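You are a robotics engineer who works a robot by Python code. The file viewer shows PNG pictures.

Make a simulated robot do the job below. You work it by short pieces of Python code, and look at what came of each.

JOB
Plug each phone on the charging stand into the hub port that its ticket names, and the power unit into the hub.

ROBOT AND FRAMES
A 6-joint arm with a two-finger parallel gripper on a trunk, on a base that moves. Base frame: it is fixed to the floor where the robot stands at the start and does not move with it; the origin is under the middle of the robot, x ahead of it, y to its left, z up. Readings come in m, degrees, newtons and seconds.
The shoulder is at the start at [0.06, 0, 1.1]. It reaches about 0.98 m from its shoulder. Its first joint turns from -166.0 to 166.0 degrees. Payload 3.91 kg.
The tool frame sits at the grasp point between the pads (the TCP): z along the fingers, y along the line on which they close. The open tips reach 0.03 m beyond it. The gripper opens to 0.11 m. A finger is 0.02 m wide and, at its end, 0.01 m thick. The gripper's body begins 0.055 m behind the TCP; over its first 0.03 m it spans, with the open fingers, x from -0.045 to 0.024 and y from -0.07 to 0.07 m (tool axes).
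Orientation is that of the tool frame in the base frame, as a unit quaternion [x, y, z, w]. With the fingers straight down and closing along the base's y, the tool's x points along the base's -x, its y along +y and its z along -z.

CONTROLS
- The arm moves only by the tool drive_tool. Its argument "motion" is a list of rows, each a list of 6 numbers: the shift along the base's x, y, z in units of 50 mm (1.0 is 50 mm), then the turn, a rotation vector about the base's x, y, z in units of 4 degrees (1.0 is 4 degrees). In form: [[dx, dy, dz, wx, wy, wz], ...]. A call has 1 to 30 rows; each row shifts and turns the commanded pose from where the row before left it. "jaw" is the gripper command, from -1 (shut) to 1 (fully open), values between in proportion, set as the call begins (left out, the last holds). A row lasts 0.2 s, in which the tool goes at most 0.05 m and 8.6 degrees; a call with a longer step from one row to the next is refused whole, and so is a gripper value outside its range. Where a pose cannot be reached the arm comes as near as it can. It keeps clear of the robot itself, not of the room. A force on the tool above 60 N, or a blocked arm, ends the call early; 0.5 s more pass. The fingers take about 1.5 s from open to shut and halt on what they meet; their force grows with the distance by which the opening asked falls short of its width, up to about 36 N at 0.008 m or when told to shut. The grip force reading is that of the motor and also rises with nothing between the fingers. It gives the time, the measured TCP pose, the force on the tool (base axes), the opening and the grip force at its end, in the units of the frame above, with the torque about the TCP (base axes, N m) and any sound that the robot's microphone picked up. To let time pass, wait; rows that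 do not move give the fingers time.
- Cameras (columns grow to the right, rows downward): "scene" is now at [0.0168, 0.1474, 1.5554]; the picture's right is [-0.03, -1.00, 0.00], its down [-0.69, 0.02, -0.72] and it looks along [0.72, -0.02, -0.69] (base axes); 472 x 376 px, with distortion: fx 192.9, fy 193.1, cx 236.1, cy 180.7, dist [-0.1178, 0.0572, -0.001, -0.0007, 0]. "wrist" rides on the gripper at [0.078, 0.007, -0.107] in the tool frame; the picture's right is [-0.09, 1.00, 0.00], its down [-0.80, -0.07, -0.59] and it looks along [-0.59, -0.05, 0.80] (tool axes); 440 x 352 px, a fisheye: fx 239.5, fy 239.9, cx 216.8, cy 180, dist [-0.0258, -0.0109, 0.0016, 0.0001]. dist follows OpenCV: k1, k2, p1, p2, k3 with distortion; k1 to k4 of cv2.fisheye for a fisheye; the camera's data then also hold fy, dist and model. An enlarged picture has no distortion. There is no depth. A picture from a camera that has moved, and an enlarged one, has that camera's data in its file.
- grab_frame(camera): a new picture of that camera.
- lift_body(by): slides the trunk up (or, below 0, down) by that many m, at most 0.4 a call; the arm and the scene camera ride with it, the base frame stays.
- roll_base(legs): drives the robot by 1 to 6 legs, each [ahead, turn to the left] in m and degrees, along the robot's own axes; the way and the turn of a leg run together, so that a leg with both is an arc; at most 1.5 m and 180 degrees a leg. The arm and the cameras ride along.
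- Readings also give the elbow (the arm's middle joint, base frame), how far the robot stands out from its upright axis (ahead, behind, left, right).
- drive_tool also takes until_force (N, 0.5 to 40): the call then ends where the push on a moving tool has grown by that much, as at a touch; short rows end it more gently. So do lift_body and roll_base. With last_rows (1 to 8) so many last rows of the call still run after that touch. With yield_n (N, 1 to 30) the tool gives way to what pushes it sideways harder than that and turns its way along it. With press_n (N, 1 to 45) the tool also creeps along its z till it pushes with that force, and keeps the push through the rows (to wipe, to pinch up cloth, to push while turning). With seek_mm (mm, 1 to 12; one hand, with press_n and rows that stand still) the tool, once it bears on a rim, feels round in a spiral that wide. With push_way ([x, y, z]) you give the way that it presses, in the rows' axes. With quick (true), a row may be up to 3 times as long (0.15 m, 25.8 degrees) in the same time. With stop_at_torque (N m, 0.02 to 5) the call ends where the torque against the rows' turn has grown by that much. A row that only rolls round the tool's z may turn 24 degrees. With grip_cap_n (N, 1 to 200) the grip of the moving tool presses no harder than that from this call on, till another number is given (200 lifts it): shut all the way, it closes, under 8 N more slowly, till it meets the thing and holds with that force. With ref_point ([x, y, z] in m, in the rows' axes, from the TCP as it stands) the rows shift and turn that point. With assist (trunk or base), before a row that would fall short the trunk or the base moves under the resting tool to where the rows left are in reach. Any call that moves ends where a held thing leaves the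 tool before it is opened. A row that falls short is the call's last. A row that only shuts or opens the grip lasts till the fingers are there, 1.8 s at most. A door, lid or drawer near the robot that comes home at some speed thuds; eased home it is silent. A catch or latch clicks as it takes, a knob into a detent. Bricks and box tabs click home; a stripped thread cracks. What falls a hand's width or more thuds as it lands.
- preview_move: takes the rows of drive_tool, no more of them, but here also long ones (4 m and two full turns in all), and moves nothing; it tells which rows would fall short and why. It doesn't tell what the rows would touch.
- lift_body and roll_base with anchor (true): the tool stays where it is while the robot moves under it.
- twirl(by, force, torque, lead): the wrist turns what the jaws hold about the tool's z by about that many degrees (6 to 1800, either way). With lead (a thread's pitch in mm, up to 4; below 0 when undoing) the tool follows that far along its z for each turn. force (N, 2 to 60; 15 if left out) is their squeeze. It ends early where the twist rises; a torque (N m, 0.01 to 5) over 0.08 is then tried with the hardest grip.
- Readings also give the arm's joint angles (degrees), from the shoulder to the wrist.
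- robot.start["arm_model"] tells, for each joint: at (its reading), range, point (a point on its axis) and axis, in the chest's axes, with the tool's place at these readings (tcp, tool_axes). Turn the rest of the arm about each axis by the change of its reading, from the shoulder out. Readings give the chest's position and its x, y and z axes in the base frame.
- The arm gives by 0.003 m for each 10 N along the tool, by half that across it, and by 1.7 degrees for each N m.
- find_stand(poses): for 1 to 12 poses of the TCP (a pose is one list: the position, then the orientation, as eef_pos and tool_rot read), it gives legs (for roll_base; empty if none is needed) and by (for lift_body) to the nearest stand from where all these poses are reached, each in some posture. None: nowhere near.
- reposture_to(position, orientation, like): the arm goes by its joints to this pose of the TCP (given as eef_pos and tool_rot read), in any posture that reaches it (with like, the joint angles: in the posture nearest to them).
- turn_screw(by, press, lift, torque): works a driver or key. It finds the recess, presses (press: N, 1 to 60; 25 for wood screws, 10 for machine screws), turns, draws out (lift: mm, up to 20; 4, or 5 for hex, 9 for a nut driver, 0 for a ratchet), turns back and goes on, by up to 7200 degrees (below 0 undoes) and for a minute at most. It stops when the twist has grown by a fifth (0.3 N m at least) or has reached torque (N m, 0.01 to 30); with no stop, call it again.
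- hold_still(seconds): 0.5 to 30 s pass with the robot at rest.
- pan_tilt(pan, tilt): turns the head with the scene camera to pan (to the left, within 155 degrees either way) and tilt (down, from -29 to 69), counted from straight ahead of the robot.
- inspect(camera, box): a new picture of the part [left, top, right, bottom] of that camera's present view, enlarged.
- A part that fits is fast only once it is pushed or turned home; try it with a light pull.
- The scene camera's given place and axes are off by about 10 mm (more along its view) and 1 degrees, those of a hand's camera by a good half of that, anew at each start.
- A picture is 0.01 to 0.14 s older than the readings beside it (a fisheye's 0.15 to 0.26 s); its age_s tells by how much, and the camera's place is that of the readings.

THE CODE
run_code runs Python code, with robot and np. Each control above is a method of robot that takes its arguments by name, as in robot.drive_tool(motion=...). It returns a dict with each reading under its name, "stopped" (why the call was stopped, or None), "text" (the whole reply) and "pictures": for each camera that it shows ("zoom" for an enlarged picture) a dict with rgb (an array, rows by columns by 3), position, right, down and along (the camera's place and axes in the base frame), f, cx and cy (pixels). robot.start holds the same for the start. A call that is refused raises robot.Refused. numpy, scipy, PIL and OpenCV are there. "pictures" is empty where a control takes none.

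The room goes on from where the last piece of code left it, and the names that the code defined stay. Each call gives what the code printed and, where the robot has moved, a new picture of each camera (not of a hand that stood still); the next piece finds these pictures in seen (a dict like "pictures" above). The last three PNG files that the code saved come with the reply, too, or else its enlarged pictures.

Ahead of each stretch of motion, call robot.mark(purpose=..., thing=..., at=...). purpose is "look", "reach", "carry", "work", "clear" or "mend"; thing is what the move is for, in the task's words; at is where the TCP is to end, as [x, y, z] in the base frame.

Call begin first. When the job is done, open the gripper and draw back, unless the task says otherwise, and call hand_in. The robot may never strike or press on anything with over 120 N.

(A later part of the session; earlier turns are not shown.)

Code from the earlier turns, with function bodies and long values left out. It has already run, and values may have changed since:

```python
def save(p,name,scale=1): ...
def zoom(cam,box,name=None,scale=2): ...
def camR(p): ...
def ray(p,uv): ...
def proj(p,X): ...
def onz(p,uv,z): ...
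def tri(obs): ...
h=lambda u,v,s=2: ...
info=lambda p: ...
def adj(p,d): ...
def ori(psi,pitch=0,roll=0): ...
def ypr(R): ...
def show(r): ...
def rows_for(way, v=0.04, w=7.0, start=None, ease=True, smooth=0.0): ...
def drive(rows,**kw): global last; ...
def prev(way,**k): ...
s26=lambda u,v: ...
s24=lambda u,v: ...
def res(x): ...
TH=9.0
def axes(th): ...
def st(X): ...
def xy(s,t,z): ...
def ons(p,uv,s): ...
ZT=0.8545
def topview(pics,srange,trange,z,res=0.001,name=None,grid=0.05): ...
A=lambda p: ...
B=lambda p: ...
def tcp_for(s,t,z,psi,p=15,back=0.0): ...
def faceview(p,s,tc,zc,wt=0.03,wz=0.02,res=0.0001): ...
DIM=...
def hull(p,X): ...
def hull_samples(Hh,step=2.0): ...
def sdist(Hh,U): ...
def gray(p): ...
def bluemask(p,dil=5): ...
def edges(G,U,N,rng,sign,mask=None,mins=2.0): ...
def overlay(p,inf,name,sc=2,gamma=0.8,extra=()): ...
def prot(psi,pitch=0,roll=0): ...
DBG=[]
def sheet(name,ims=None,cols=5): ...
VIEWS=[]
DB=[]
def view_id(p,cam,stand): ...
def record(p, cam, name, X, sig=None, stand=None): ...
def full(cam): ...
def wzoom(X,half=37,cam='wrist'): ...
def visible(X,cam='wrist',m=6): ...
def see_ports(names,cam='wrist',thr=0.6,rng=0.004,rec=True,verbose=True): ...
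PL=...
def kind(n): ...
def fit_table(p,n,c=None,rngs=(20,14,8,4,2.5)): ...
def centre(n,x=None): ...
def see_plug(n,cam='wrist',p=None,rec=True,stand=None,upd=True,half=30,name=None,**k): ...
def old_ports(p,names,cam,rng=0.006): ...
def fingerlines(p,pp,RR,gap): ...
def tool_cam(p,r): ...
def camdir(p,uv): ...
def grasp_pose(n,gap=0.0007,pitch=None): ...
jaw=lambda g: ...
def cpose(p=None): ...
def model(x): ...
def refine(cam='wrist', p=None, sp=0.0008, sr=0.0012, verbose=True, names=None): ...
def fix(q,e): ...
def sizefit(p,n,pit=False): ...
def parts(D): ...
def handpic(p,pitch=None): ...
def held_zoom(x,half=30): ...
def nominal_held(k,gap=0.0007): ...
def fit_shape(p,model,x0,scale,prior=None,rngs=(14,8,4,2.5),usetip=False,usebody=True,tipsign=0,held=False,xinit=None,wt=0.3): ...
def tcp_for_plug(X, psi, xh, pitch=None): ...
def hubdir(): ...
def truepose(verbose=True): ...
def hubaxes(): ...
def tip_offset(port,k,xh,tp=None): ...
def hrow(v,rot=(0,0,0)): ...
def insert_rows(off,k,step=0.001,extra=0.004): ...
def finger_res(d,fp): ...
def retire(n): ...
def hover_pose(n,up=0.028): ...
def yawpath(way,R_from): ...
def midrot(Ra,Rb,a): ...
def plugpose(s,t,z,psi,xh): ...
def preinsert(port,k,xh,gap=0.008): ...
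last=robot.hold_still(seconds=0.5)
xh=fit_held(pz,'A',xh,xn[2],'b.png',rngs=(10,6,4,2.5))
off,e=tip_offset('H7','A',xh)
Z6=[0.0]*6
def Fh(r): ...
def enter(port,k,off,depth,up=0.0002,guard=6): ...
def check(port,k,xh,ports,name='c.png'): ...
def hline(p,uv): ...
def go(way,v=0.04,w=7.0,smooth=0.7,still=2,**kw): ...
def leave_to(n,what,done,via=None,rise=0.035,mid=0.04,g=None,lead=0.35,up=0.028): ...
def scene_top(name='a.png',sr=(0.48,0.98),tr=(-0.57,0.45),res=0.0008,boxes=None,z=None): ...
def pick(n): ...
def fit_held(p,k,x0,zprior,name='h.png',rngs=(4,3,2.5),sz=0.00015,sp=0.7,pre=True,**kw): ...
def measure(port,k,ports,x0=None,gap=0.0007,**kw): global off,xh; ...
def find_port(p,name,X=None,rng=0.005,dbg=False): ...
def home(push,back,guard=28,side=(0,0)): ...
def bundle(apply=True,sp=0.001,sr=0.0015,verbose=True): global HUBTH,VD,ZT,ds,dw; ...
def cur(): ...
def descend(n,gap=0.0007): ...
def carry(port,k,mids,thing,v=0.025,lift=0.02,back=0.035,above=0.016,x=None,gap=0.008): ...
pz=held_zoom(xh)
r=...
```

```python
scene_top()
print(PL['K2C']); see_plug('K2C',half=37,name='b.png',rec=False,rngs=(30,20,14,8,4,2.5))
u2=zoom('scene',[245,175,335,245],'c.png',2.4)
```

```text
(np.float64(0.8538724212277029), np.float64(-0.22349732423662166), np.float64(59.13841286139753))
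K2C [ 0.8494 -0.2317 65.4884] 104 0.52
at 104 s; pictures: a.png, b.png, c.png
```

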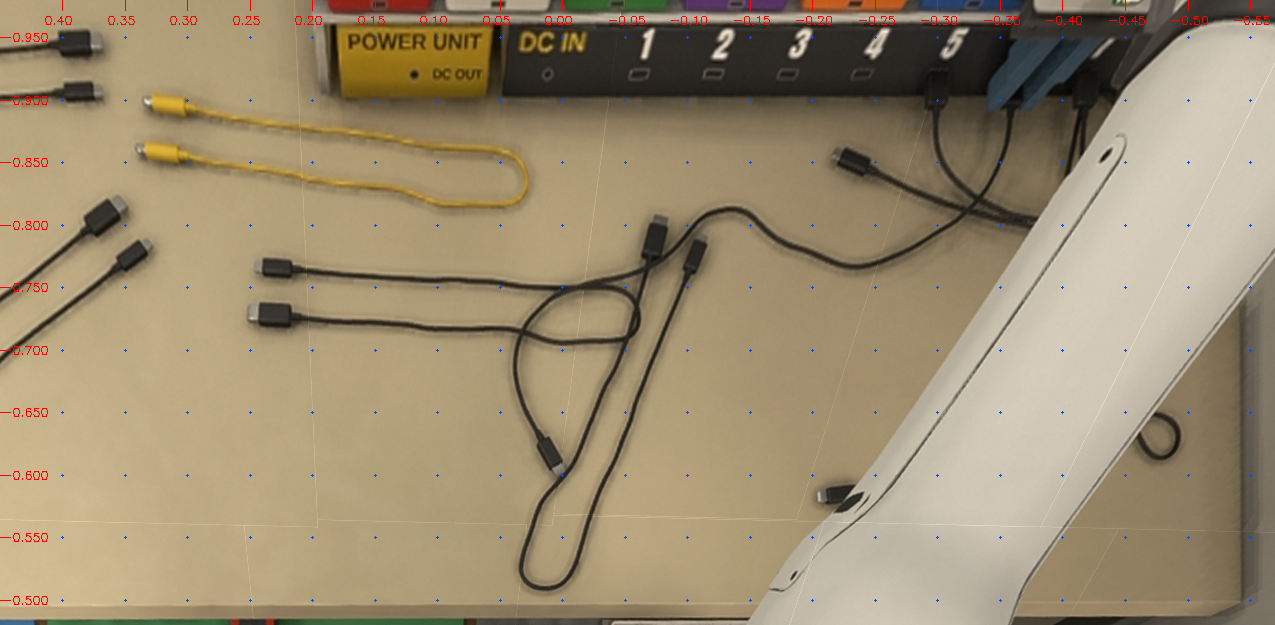

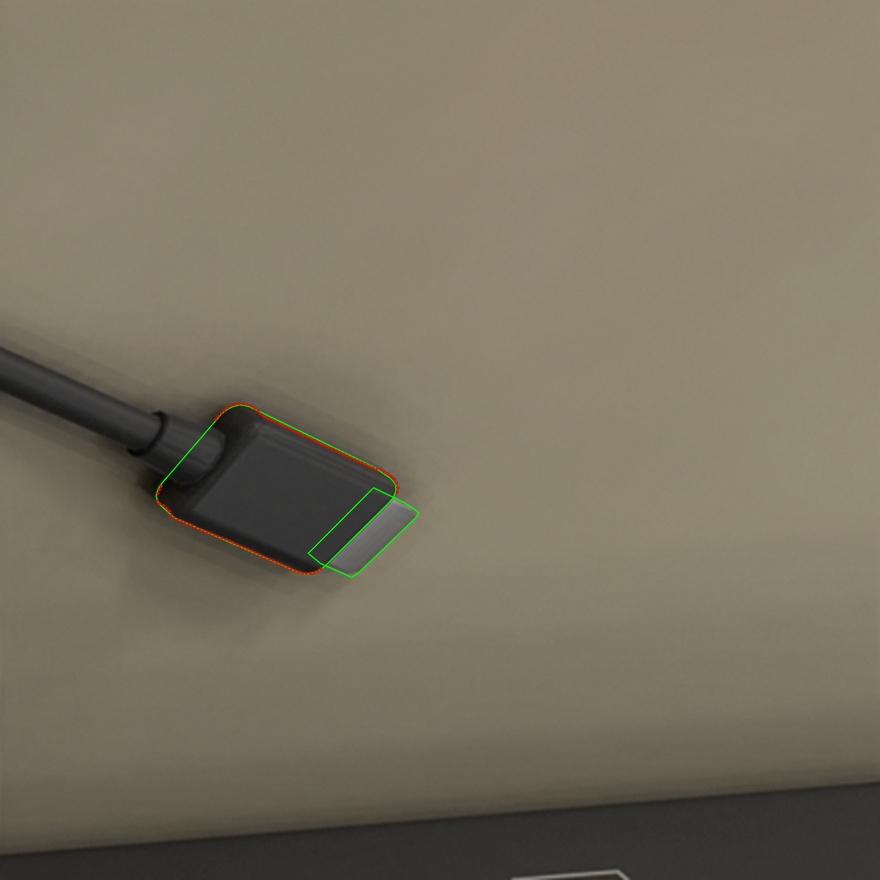

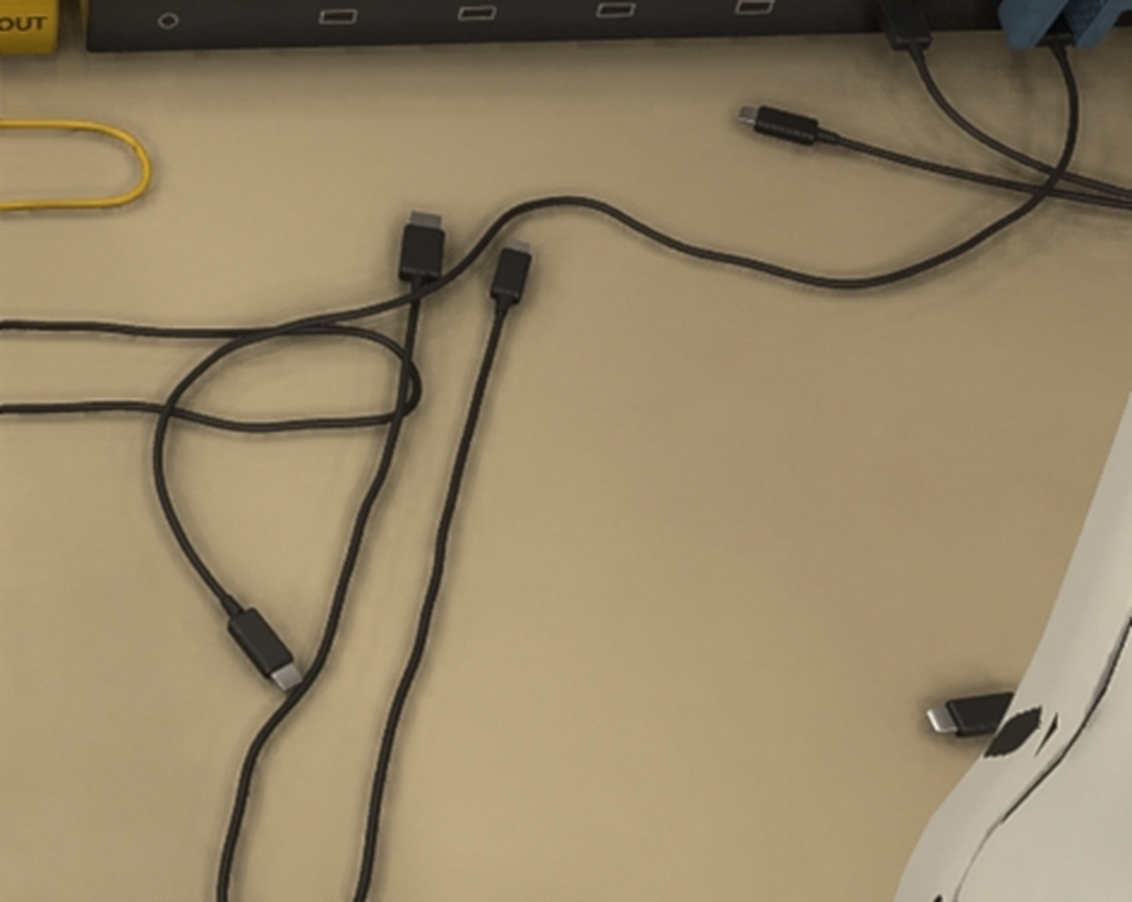

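```python
PL['K2C']=(0.8494,-0.2317,65.5); retire('K4A'); retire('K4C')
pp,RR=cur(); hv,hR=hover_pose('K2C')
r=leave_to('K2C','small plug of the port 5 lead, for the yellow phone','large plug in hub port 6',via=[((pp+hv)/2+[0,0,0.028]-hubdir()*0.012,midrot(RR,hR,0.5))])
if r: see_plug('K2C',half=37,name='b.png',rec=False); DBG.clear()
```

```text
t 105.0 pos [ 0.9217 -0.2036  0.9081] ypr [ 8.87 11.98  0.11] F [0.6, -0.3, -0.6] T [0.03, 0.0, -0.01] gap 0.0237 0.0 stop None
    {'mean force': [0.23, -0.46, -0.49], "joints allow a turn about the tool's z of": [200.0, -130.0]}
t 107.7 pos [ 0.8718 -0.1113  0.9216] ypr [74.81 11.89 -0.13] F [0.5, 0.2, 1.2] T [0.01, 0.03, 0.0] gap 0.0237 0.0 stop None
    {'mean force': [0.19, 0.39, -0.09], "joints allow a turn about the tool's z of": [270.0, -70.0]}
[25.1, 48.0, 0.0, 83.7, 15.8, 49.4, -101.0]
K2C [ 0.8492 -0.2334 65.8524] 171 0.22
at 108 s; pictures: scene, wrist, b.png
```

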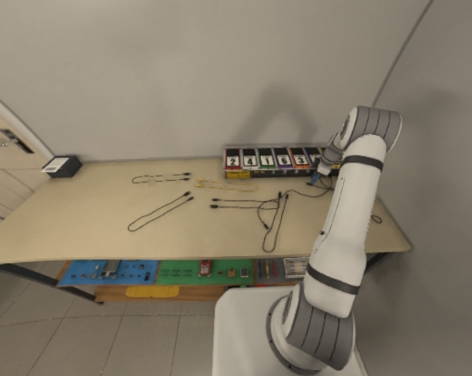

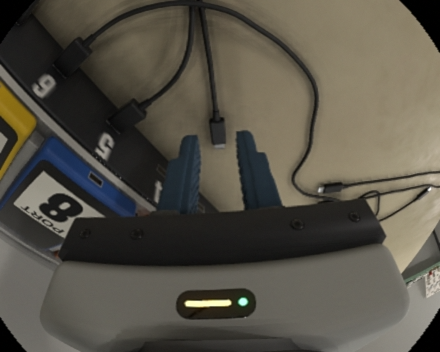

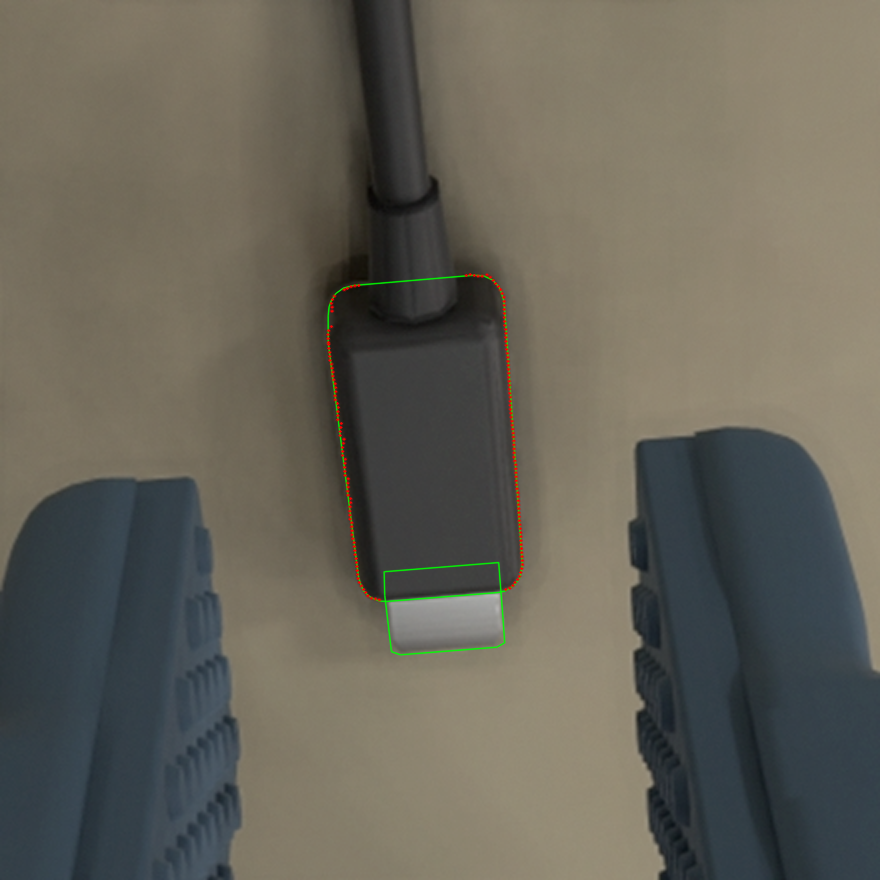

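```python
r=pick('K2C')
if 0.0095<r['finger_gap']<0.0125:
    r=carry('P7','C',[(0.853,-0.28,0.925,20)],'small plug to the yellow phone (ticket 5)',lift=0.03,back=0.022,above=0.003,gap=0.009)
    measure('P7','C',['P4','P5','P6','P7','H3','H4'])
```

```text
t 111.3 pos [ 0.8737 -0.1041  0.8921] ypr [74.55 11.97 -0.02] F [-0.1, -0.4, 0.0] T [0.04, -0.01, 0.02] gap 0.0237 0.0 stop None
    {"joints allow a turn about the tool's z of": [270.0, -70.0], 'a touch in row 13; it went on from row 17': ''}
height over touch (mm): cam -0.25 reading 0.19
t 112.1 pos [ 0.8741 -0.104   0.8921] ypr [74.44 11.67  0.37] F [-0.2, -0.2, -0.3] T [-0.01, -0.03, -0.01] gap 0.0106 36.4 stop None
    {'mean force': [0.13, -0.01, 0.12], "joints allow a turn about the tool's z of": [270.0, -70.0]}
t 115.2 pos [ 0.9135 -0.2294  0.9578] ypr [ 9.38 12.3  -0.32] F [-0.2, -0.6, -0.2] T [0.02, -0.04, 0.0] gap 0.0106 36.0 stop None
    {'mean force': [-0.01, 0.08, -0.11], "joints allow a turn about the tool's z of": [210.0, -130.0]}
P5 [ 0.54 -0.11] 0.98; P6 [ 0.5  -0.06] 0.91; P7 [ 0.13 -0.08] 0.93; H3 [ 0.52 -0.08] 0.94; H4 [ 0.45 -0.02] 0.92; 
held [ 19.64   0.13 -28.62] [ 0.11 -0.05 -0.06] 124 0.29
view fix [ 0.58 -0.21 -0.19  0.2   0.9   0.65] res [ 0.7  0.7 -1.1  0.1  0.6  0.1  0.1 -0.1 -0.2 -0.8]
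tip rel port (fwd,left,up) mm [-10.43   1.08  -0.4 ] ypr [ 0.5   0.35 -0.18]
at 115 s; pictures: scene, wrist, a.png, b.png
```

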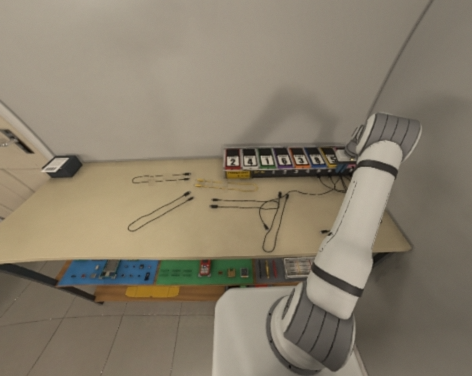

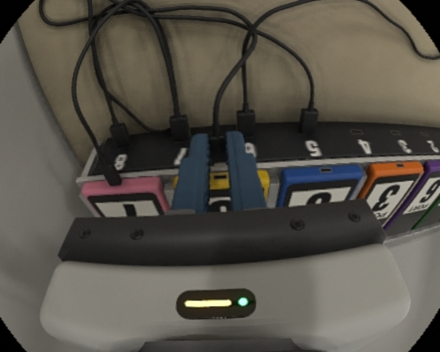

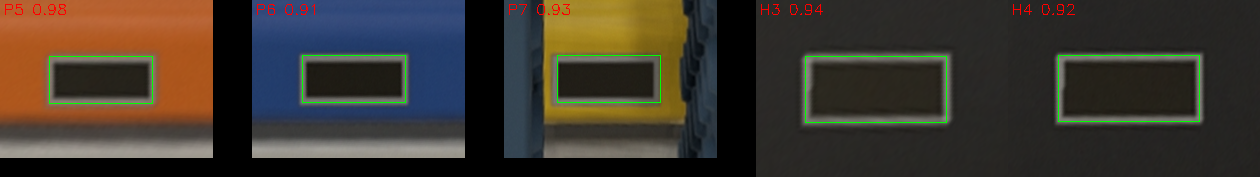

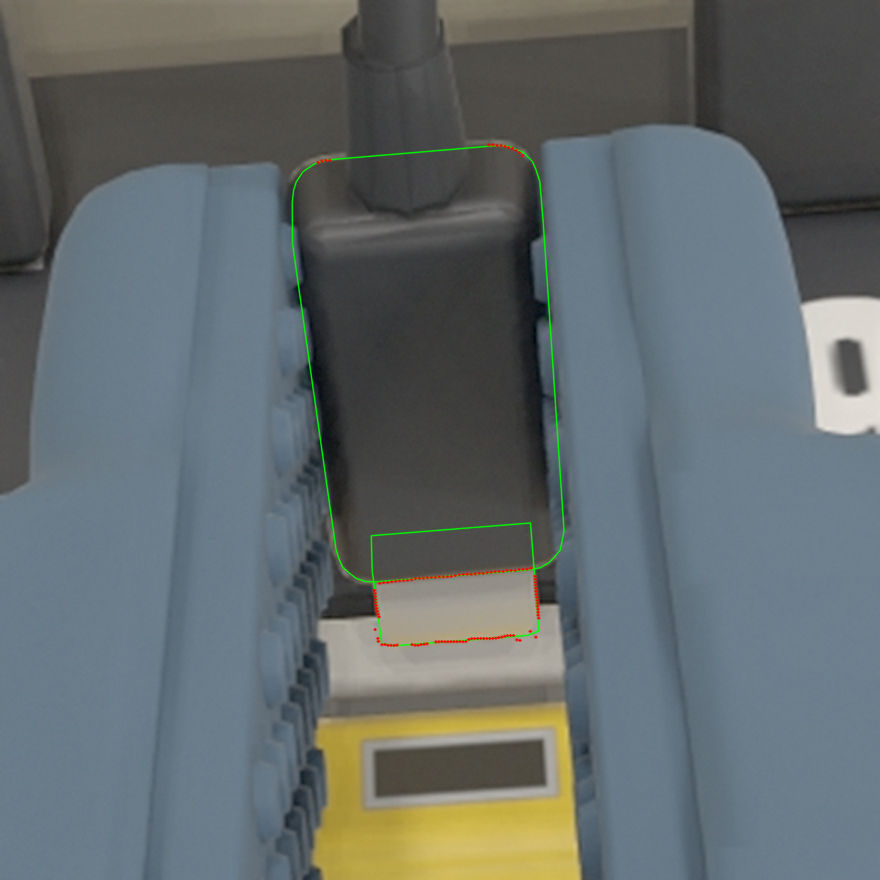

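```python
DB[:]=[d for d in DB if not(d[0]==len(VIEWS)-1 and d[1]=='P7')]
off,e=tip_offset('P7','C',xh)
r=enter('P7','C',off,0.003,guard=7,up=-0.0003)
if not r['stopped']:
    r=home(0.010,0.0074,guard=20)
    check('P7','C',xh,['P4','P5','P6','H3','H4'])
```

```text
view fix [ 0.06 -0.44  0.11 -0.01  0.34 -0.3 ] res [-0.1  0.3 -0.1  0.  -0.1 -0.1  0.2 -0.3]
tip rel port (fwd,left,up) mm [-10.92   0.78  -0.03] ypr [ 0.45  0.38 -0.2 ]
t 116.8 pos [ 0.9265 -0.2294  0.9574] ypr [ 9.35 12.2  -0.08] F [-4.3, -0.6, 0.6] T [0.05, 0.12, 0.03] gap 0.0106 36.2 stop None
    {"joints allow a turn about the tool's z of": [210.0, -130.0]}
  F [-4.3  0.1  0.6]
t 119.9 pos [ 0.9319 -0.2287  0.9573] ypr [ 9.47 12.54 -0.12] F [1.8, 1.5, 0.1] T [0.08, -0.06, -0.01] gap 0.0106 35.8 stop None
    {'mean force': [0.68, 0.96, 0.49], "joints allow a turn about the tool's z of": [200.0, -130.0], 'heard': 'snap'}
  F [0.8 0.8 0.5] heard snap

view fix [-0.03 -0.04  0.63  0.24 -0.4   0.64] res [ 0.3 -0.4 -0.2  0.2  0.1  0.1 -0.   0.1]
tip rel port (fwd,left,up) mm [ 7.27 -0.68 -0.01] ypr [ 0.47  0.47 -0.22]
at 120 s; pictures: scene, wrist, c.png
```

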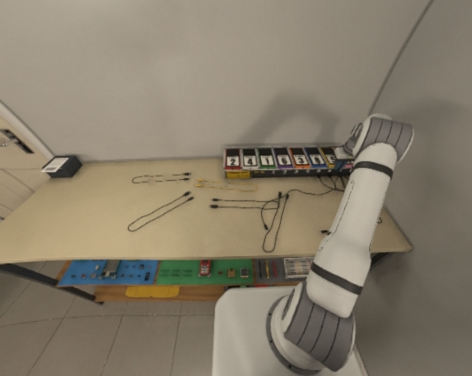

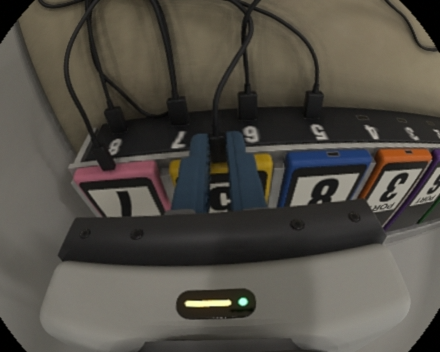

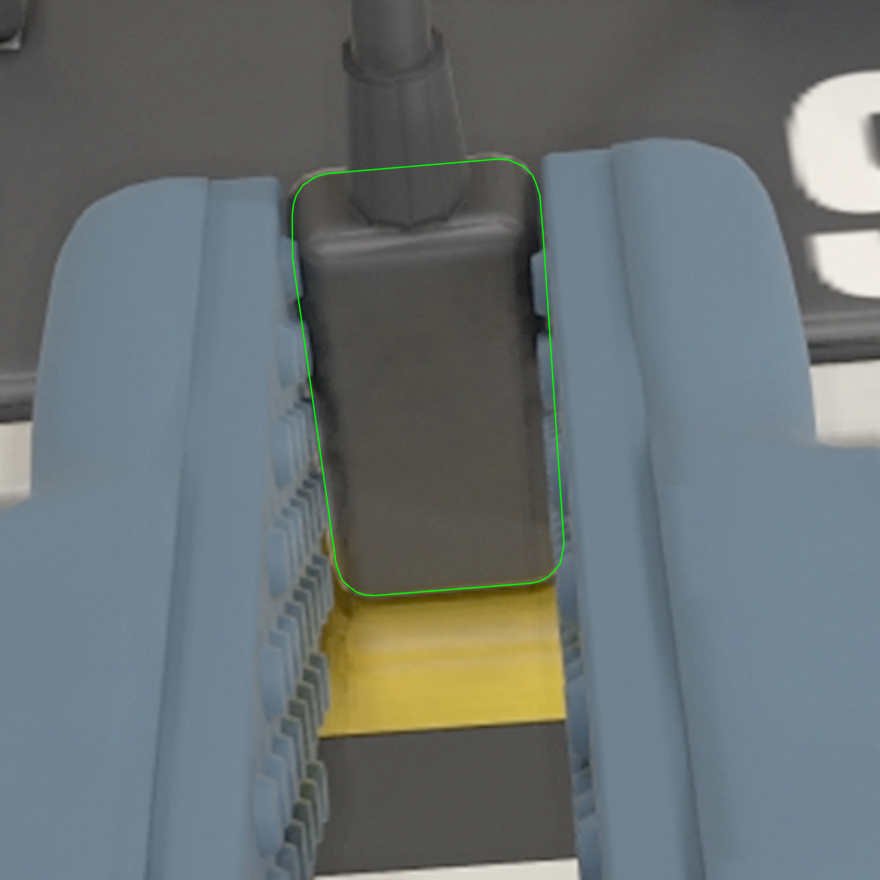

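```python
scene_top()
print(PL['K1C']); x=see_plug('K1C','scene',half=37,name='b.png',rec=False,upd=False,rngs=(10,8,4,2.5)); DBG.clear()
```

```text
(np.float64(0.5828043991576236), np.float64(-0.21956539782396406), np.float64(84.0169301195371))
K1C [ 0.5842 -0.2217 96.5453] 28 0.07
at 120 s; pictures: a.png, b.png
```

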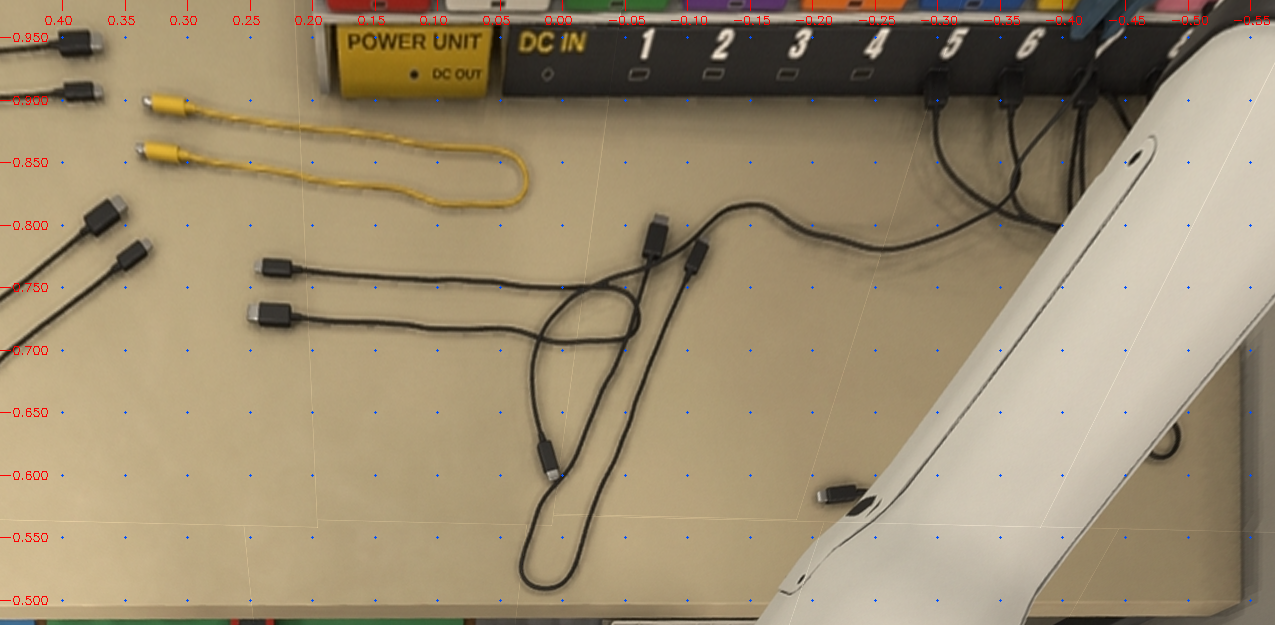

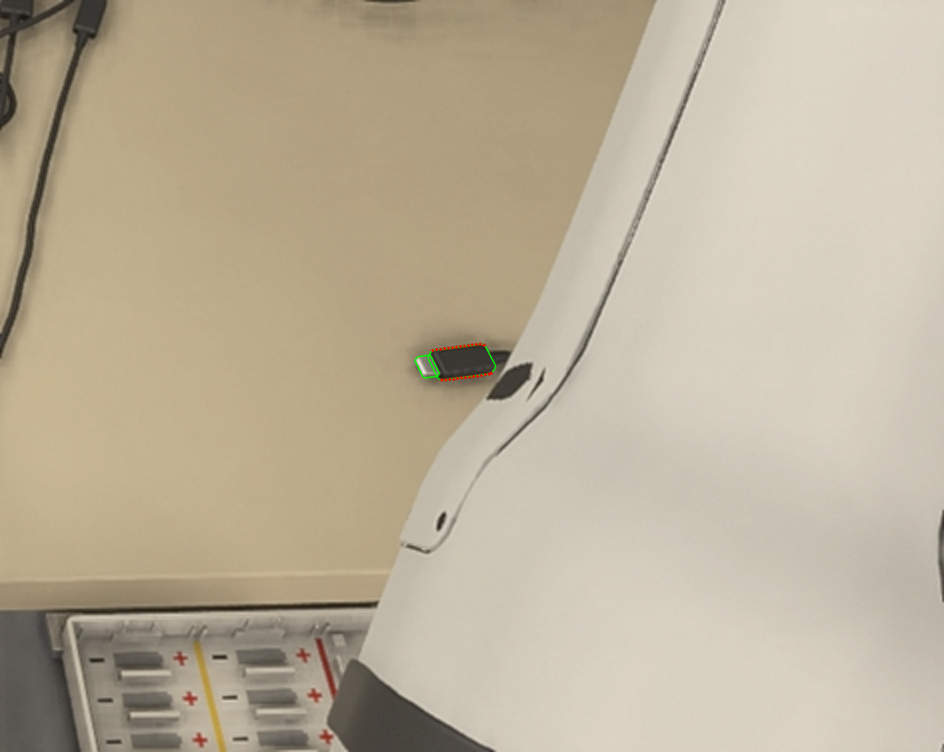

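```python
PL['K1C']=tuple(x)
r=leave_to('K1C','small plug of the port 8 lead, for the blue phone','small plug in the yellow phone',rise=0.03,mid=0.05)
if r: see_plug('K1C',half=37,name='b.png',rec=False); DBG.clear(); scene_top()
```

```text
t 120.7 pos [ 0.9316 -0.2288  0.9569] ypr [ 9.35 11.98 -0.06] F [1.2, 0.2, -0.7] T [-0.01, 0.02, -0.01] gap 0.0238 0.0 stop None
    {'mean force': [0.88, 0.29, 0.0], "joints allow a turn about the tool's z of": [200.0, -130.0]}
t 124.4 pos [ 0.6129 -0.1406  0.9206] ypr [105.25  12.31  -0.42] F [0.3, -0.2, 0.3] T [0.02, -0.02, 0.01] gap 0.0238 0.1 stop None
    {'mean force': [-0.3, -0.06, -0.25], "joints allow a turn about the tool's z of": [320.0, -20.0]}
[38.3, 27.8, 0.0, 125.9, 15.7, 35.7, -147.9]
K1C [ 0.5831 -0.2197 96.7483] 172 0.38
at 124 s; pictures: scene, wrist, b.png, a.png
```

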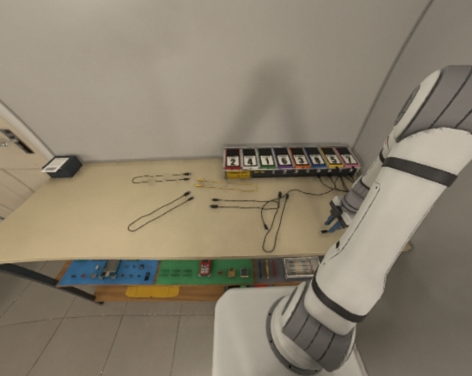

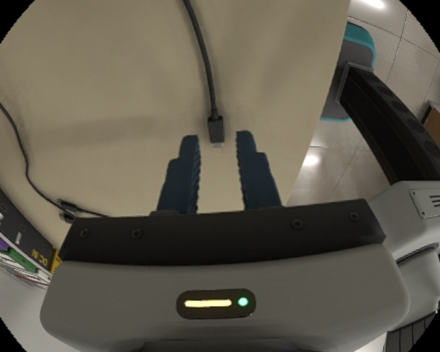

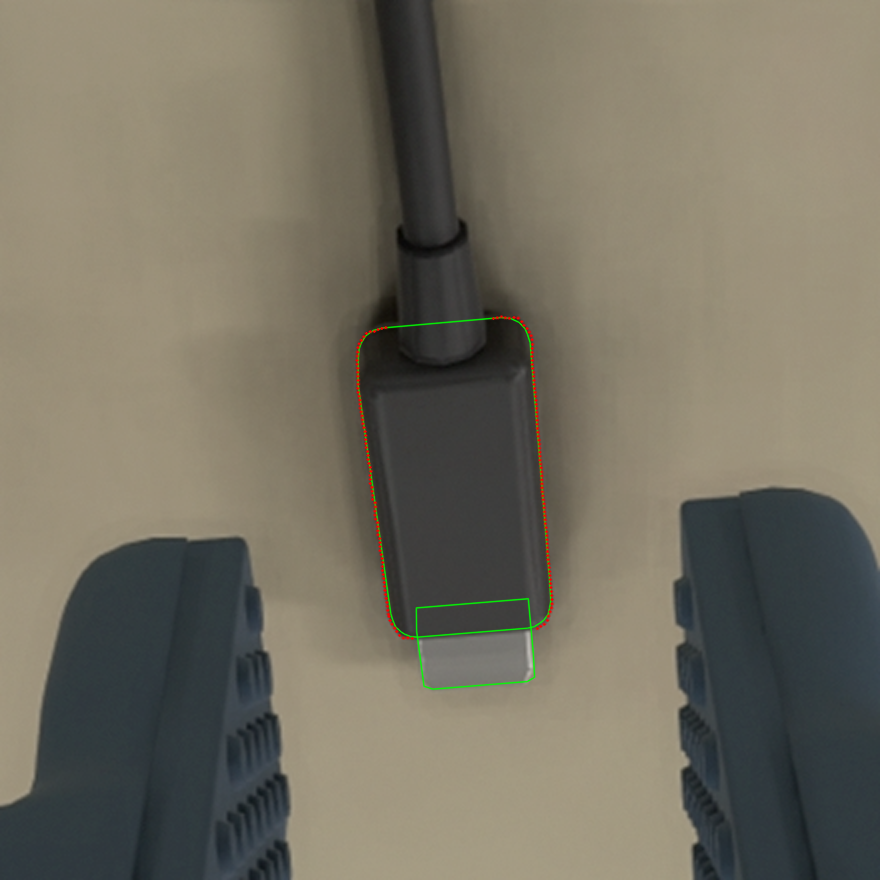

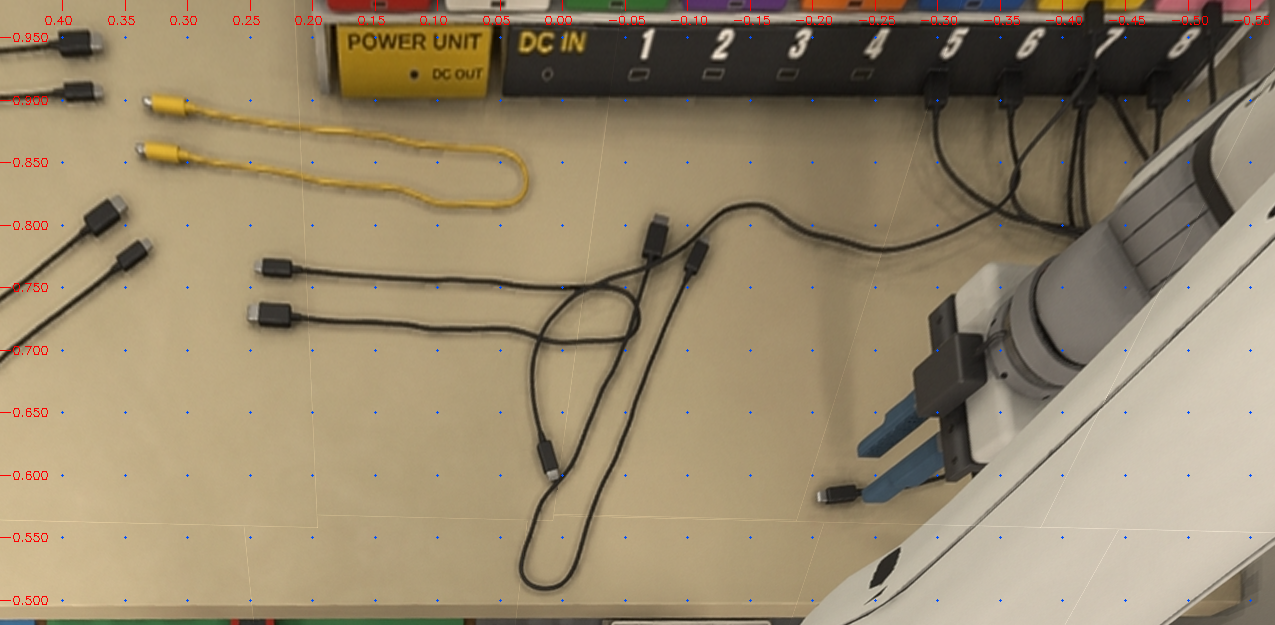

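```python
r=pick('K1C')
if 0.0095<r['finger_gap']<0.0125:
    r=carry('P6','C',[(0.72,-0.275,0.915,25)],'small plug to the blue phone (ticket 8)',lift=0.02,back=0.04,above=0.004,gap=0.009,v=0.03)
    measure('P6','C',['P3','P4','P5','P6','H2','H3','H4'])
```

```text
t 127.7 pos [ 0.6147 -0.1334  0.8921] ypr [105.6   11.99   0.16] F [-0.1, -0.7, 0.1] T [0.0, -0.02, 0.01] gap 0.0238 0.1 stop None
    {"joints allow a turn about the tool's z of": [320.0, -20.0], 'a touch in row 12; it went on from row 17': ''}
height over touch (mm): cam 0.83 reading 0.19
t 128.5 pos [ 0.6148 -0.1334  0.892 ] ypr [105.6   11.99   0.16] F [-0.2, -0.3, 0.2] T [-0.01, -0.05, -0.02] gap 0.0108 35.4 stop None
    {'mean force': [-0.07, -0.26, -0.09], "joints allow a turn about the tool's z of": [320.0, -20.0]}
t 132.5 pos [ 0.8998 -0.1476  0.9581] ypr [ 9.24 11.73 -0.14] F [0.0, 0.8, 0.0] T [-0.01, -0.01, -0.01] gap 0.0108 36.4 stop None
    {'mean force': [0.36, 0.23, 0.14], "joints allow a turn about the tool's z of": [200.0, -140.0]}
P4 [ 0.46 -0.2 ] 0.91; P5 [ 0.02 -0.25] 0.98; P6 [-0.38 -0.29] 0.74; H2 [ 0.58 -0.52] 0.95; H3 [ 0.27 -0.59] 0.94; H4 [-0.02 -0.47] 0.93; 
held [ 20.06   0.02 -28.63] [ 0.05 -0.2  -0.04] 138 0.22
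view fix [ 0.46  0.57 -0.33 -0.6  -0.63 -0.37] res [ 0.  -0.2  0.3 -0.   0.3  0.  -0.1  0.2 -0.   0.6 -0.8 -0.5]
tip rel port (fwd,left,up) mm [-9.92 -1.15 -0.17] ypr [ 0.25 -0.46 -0.28]
at 133 s; pictures: scene, wrist, a.png, b.png
```

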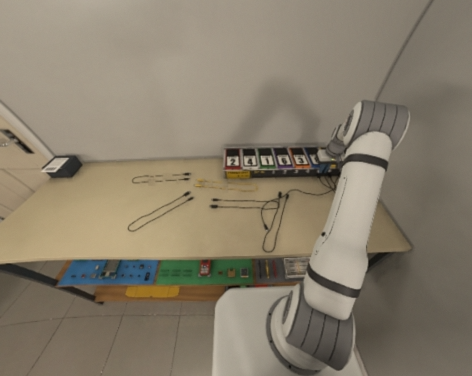

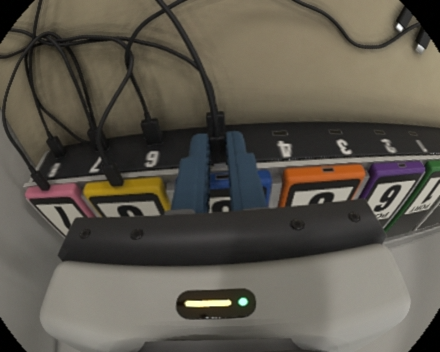

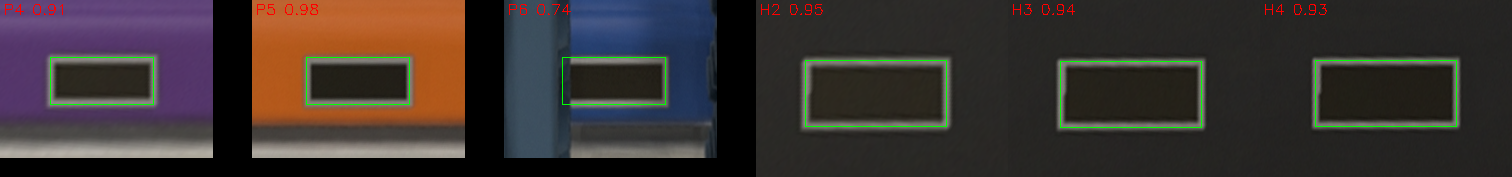

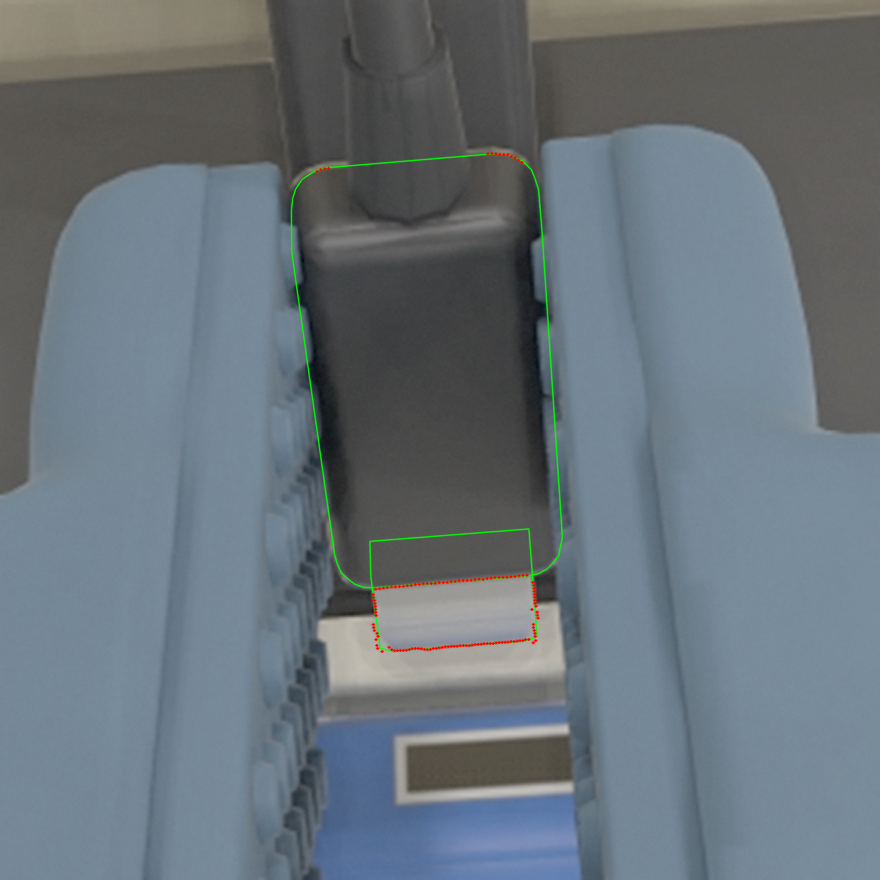

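```python
r=enter('P6','C',off,0.003,guard=7,up=-0.0002)
if not r['stopped']:
    r=home(0.010,0.0074,guard=20)
    check('P6','C',xh,['P3','P4','P5','H2','H3','H4'])
    scene_top()
    u2=zoom('scene',[250,175,320,235],'b.png',2.4)
```

```text
t 134.2 pos [ 0.9108 -0.143   0.9575] ypr [ 9.34 11.51 -0.02] F [-3.4, -0.4, -1.1] T [-0.01, 0.14, -0.02] gap 0.0108 35.6 stop None
    {"joints allow a turn about the tool's z of": [200.0, -140.0]}
  F [-3.4  0.1 -1.1]
t 137.2 pos [ 0.9162 -0.1431  0.9577] ypr [ 9.26 12.07 -0.29] F [1.4, 0.4, -0.5] T [-0.05, 0.01, -0.03] gap 0.0108 35.7 stop None
    {'mean force': [0.68, 0.28, -0.75], "joints allow a turn about the tool's z of": [200.0, -140.0], 'heard': 'snap'}
  F [ 0.7  0.2 -0.8] heard snap

view fix [-0.91  0.03 -0.52 -0.29 -0.48  1.03] res [ 0.  -0.7  0.1 -0.2  0.4  0.5 -0.1  0.3 -0.3  0.2]
tip rel port (fwd,left,up) mm [6.89 0.51 0.17] ypr [ 0.24 -0.31 -0.28]
at 137 s; pictures: scene, wrist, c.png, a.png, b.png
```

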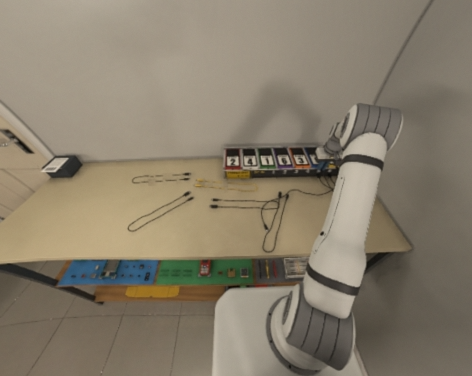

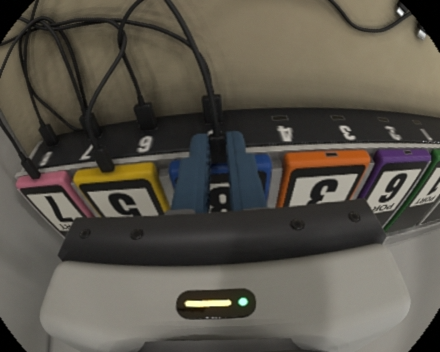

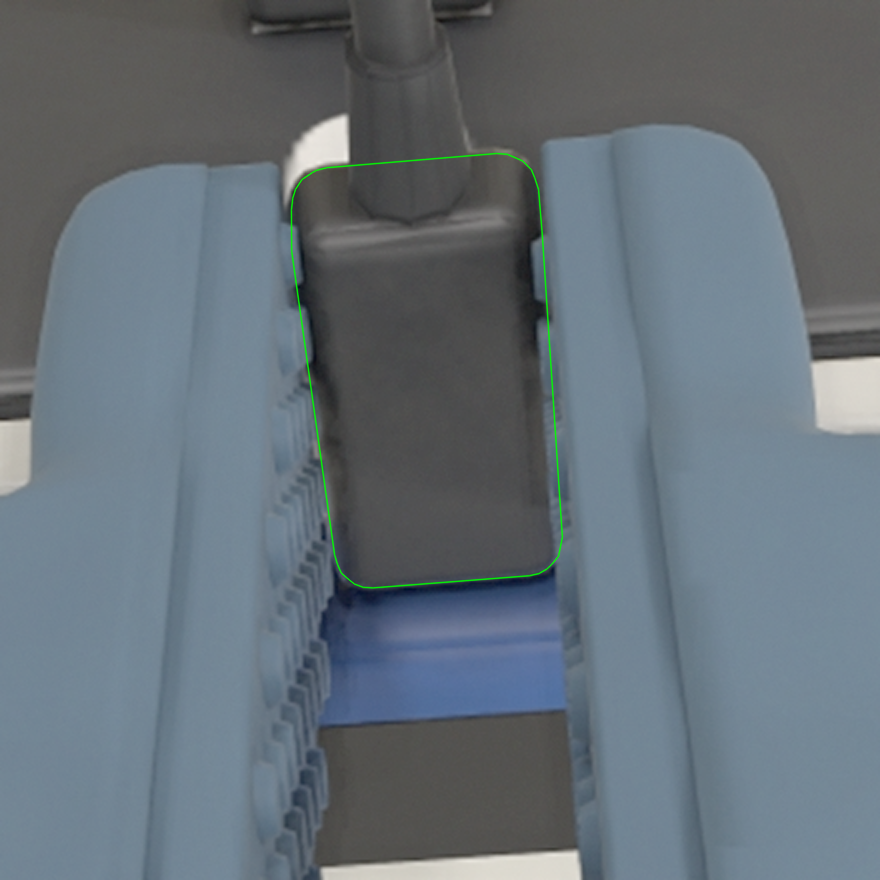

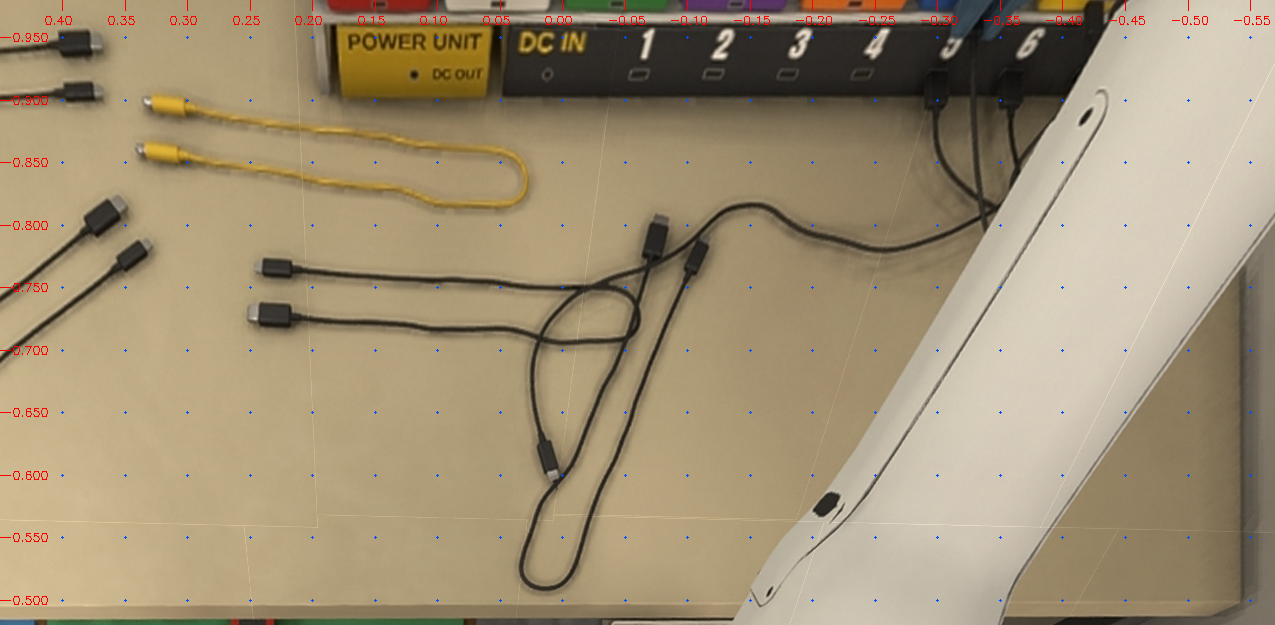

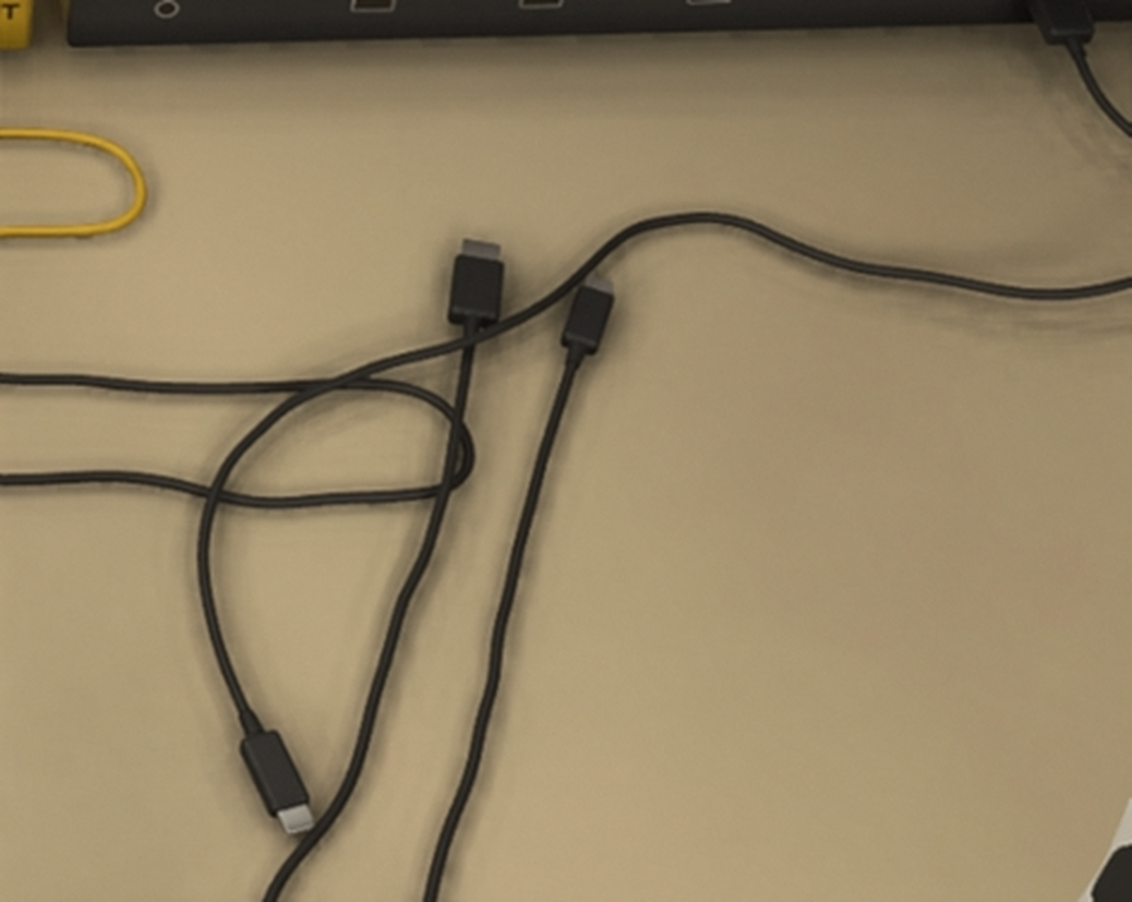

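```python
PL['K5C']=(0.615,0.011,-163); x=see_plug('K5C','scene',half=37,name='b.png',rec=False,rngs=(10,8,4,2.5)); DBG.clear()
def rev_pose(s,t,psi,gap=0.0,back=0.004,pitch=-8):
    R=ori(TH+psi+180,pitch); F=xy(s,t,ZT+gap+0.01*abs(np.sin(np.radians(pitch))))-prot(TH+psi).apply([back,0,0])
    return F-R.apply([0,0,0.03]),R
gp,gR=rev_pose(*PL['K5C']); hv=gp+[0,0,0.028]
pp,RR=cur(); p1=pp+[0,0,0.03]-hubdir()*0.012
way=[(p1,RR),((p1+hv)/2+[0,0,0.025],midrot(RR,gR,0.5)),(hv,gR)]
prev(way)
robot.mark(purpose='clear',thing='small plug in the blue phone',at=[float(v) for v in p1])
r=drive([Z6],jaw=jaw(0.021))
robot.mark(purpose='mend',thing='port 6 lead that lies across the next plugs',at=[float(v) for v in gp])
r=go(way)
x=see_plug('K5C',half=45,name='a.png',rec=False); DBG.clear()
```

```text
K5C [   0.6138    0.0122 -163.5677] 28 0.06
every row is in reach
t 138.0 pos [ 0.9155 -0.1408  0.9587] ypr [ 9.35 11.86 -0.05] F [-0.4, 0.0, -0.4] T [0.04, 0.01, -0.01] gap 0.0207 0.1 stop None
    {'mean force': [0.52, -0.1, -0.18], "joints allow a turn about the tool's z of": [200.0, -140.0]}
t 141.2 pos [0.6117 0.1107 0.9192] ypr [25.49 -8.32  0.12] F [0.2, -0.4, 0.6] T [0.01, 0.01, 0.02] gap 0.0207 0.0 stop None
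    {'mean force': [-0.23, 0.22, 0.14], "joints allow a turn about the tool's z of": [180.0, -160.0]}
K5C [   0.6147    0.0127 -163.9526] 153 0.17
at 141 s; pictures: scene, wrist, b.png, a.png
```

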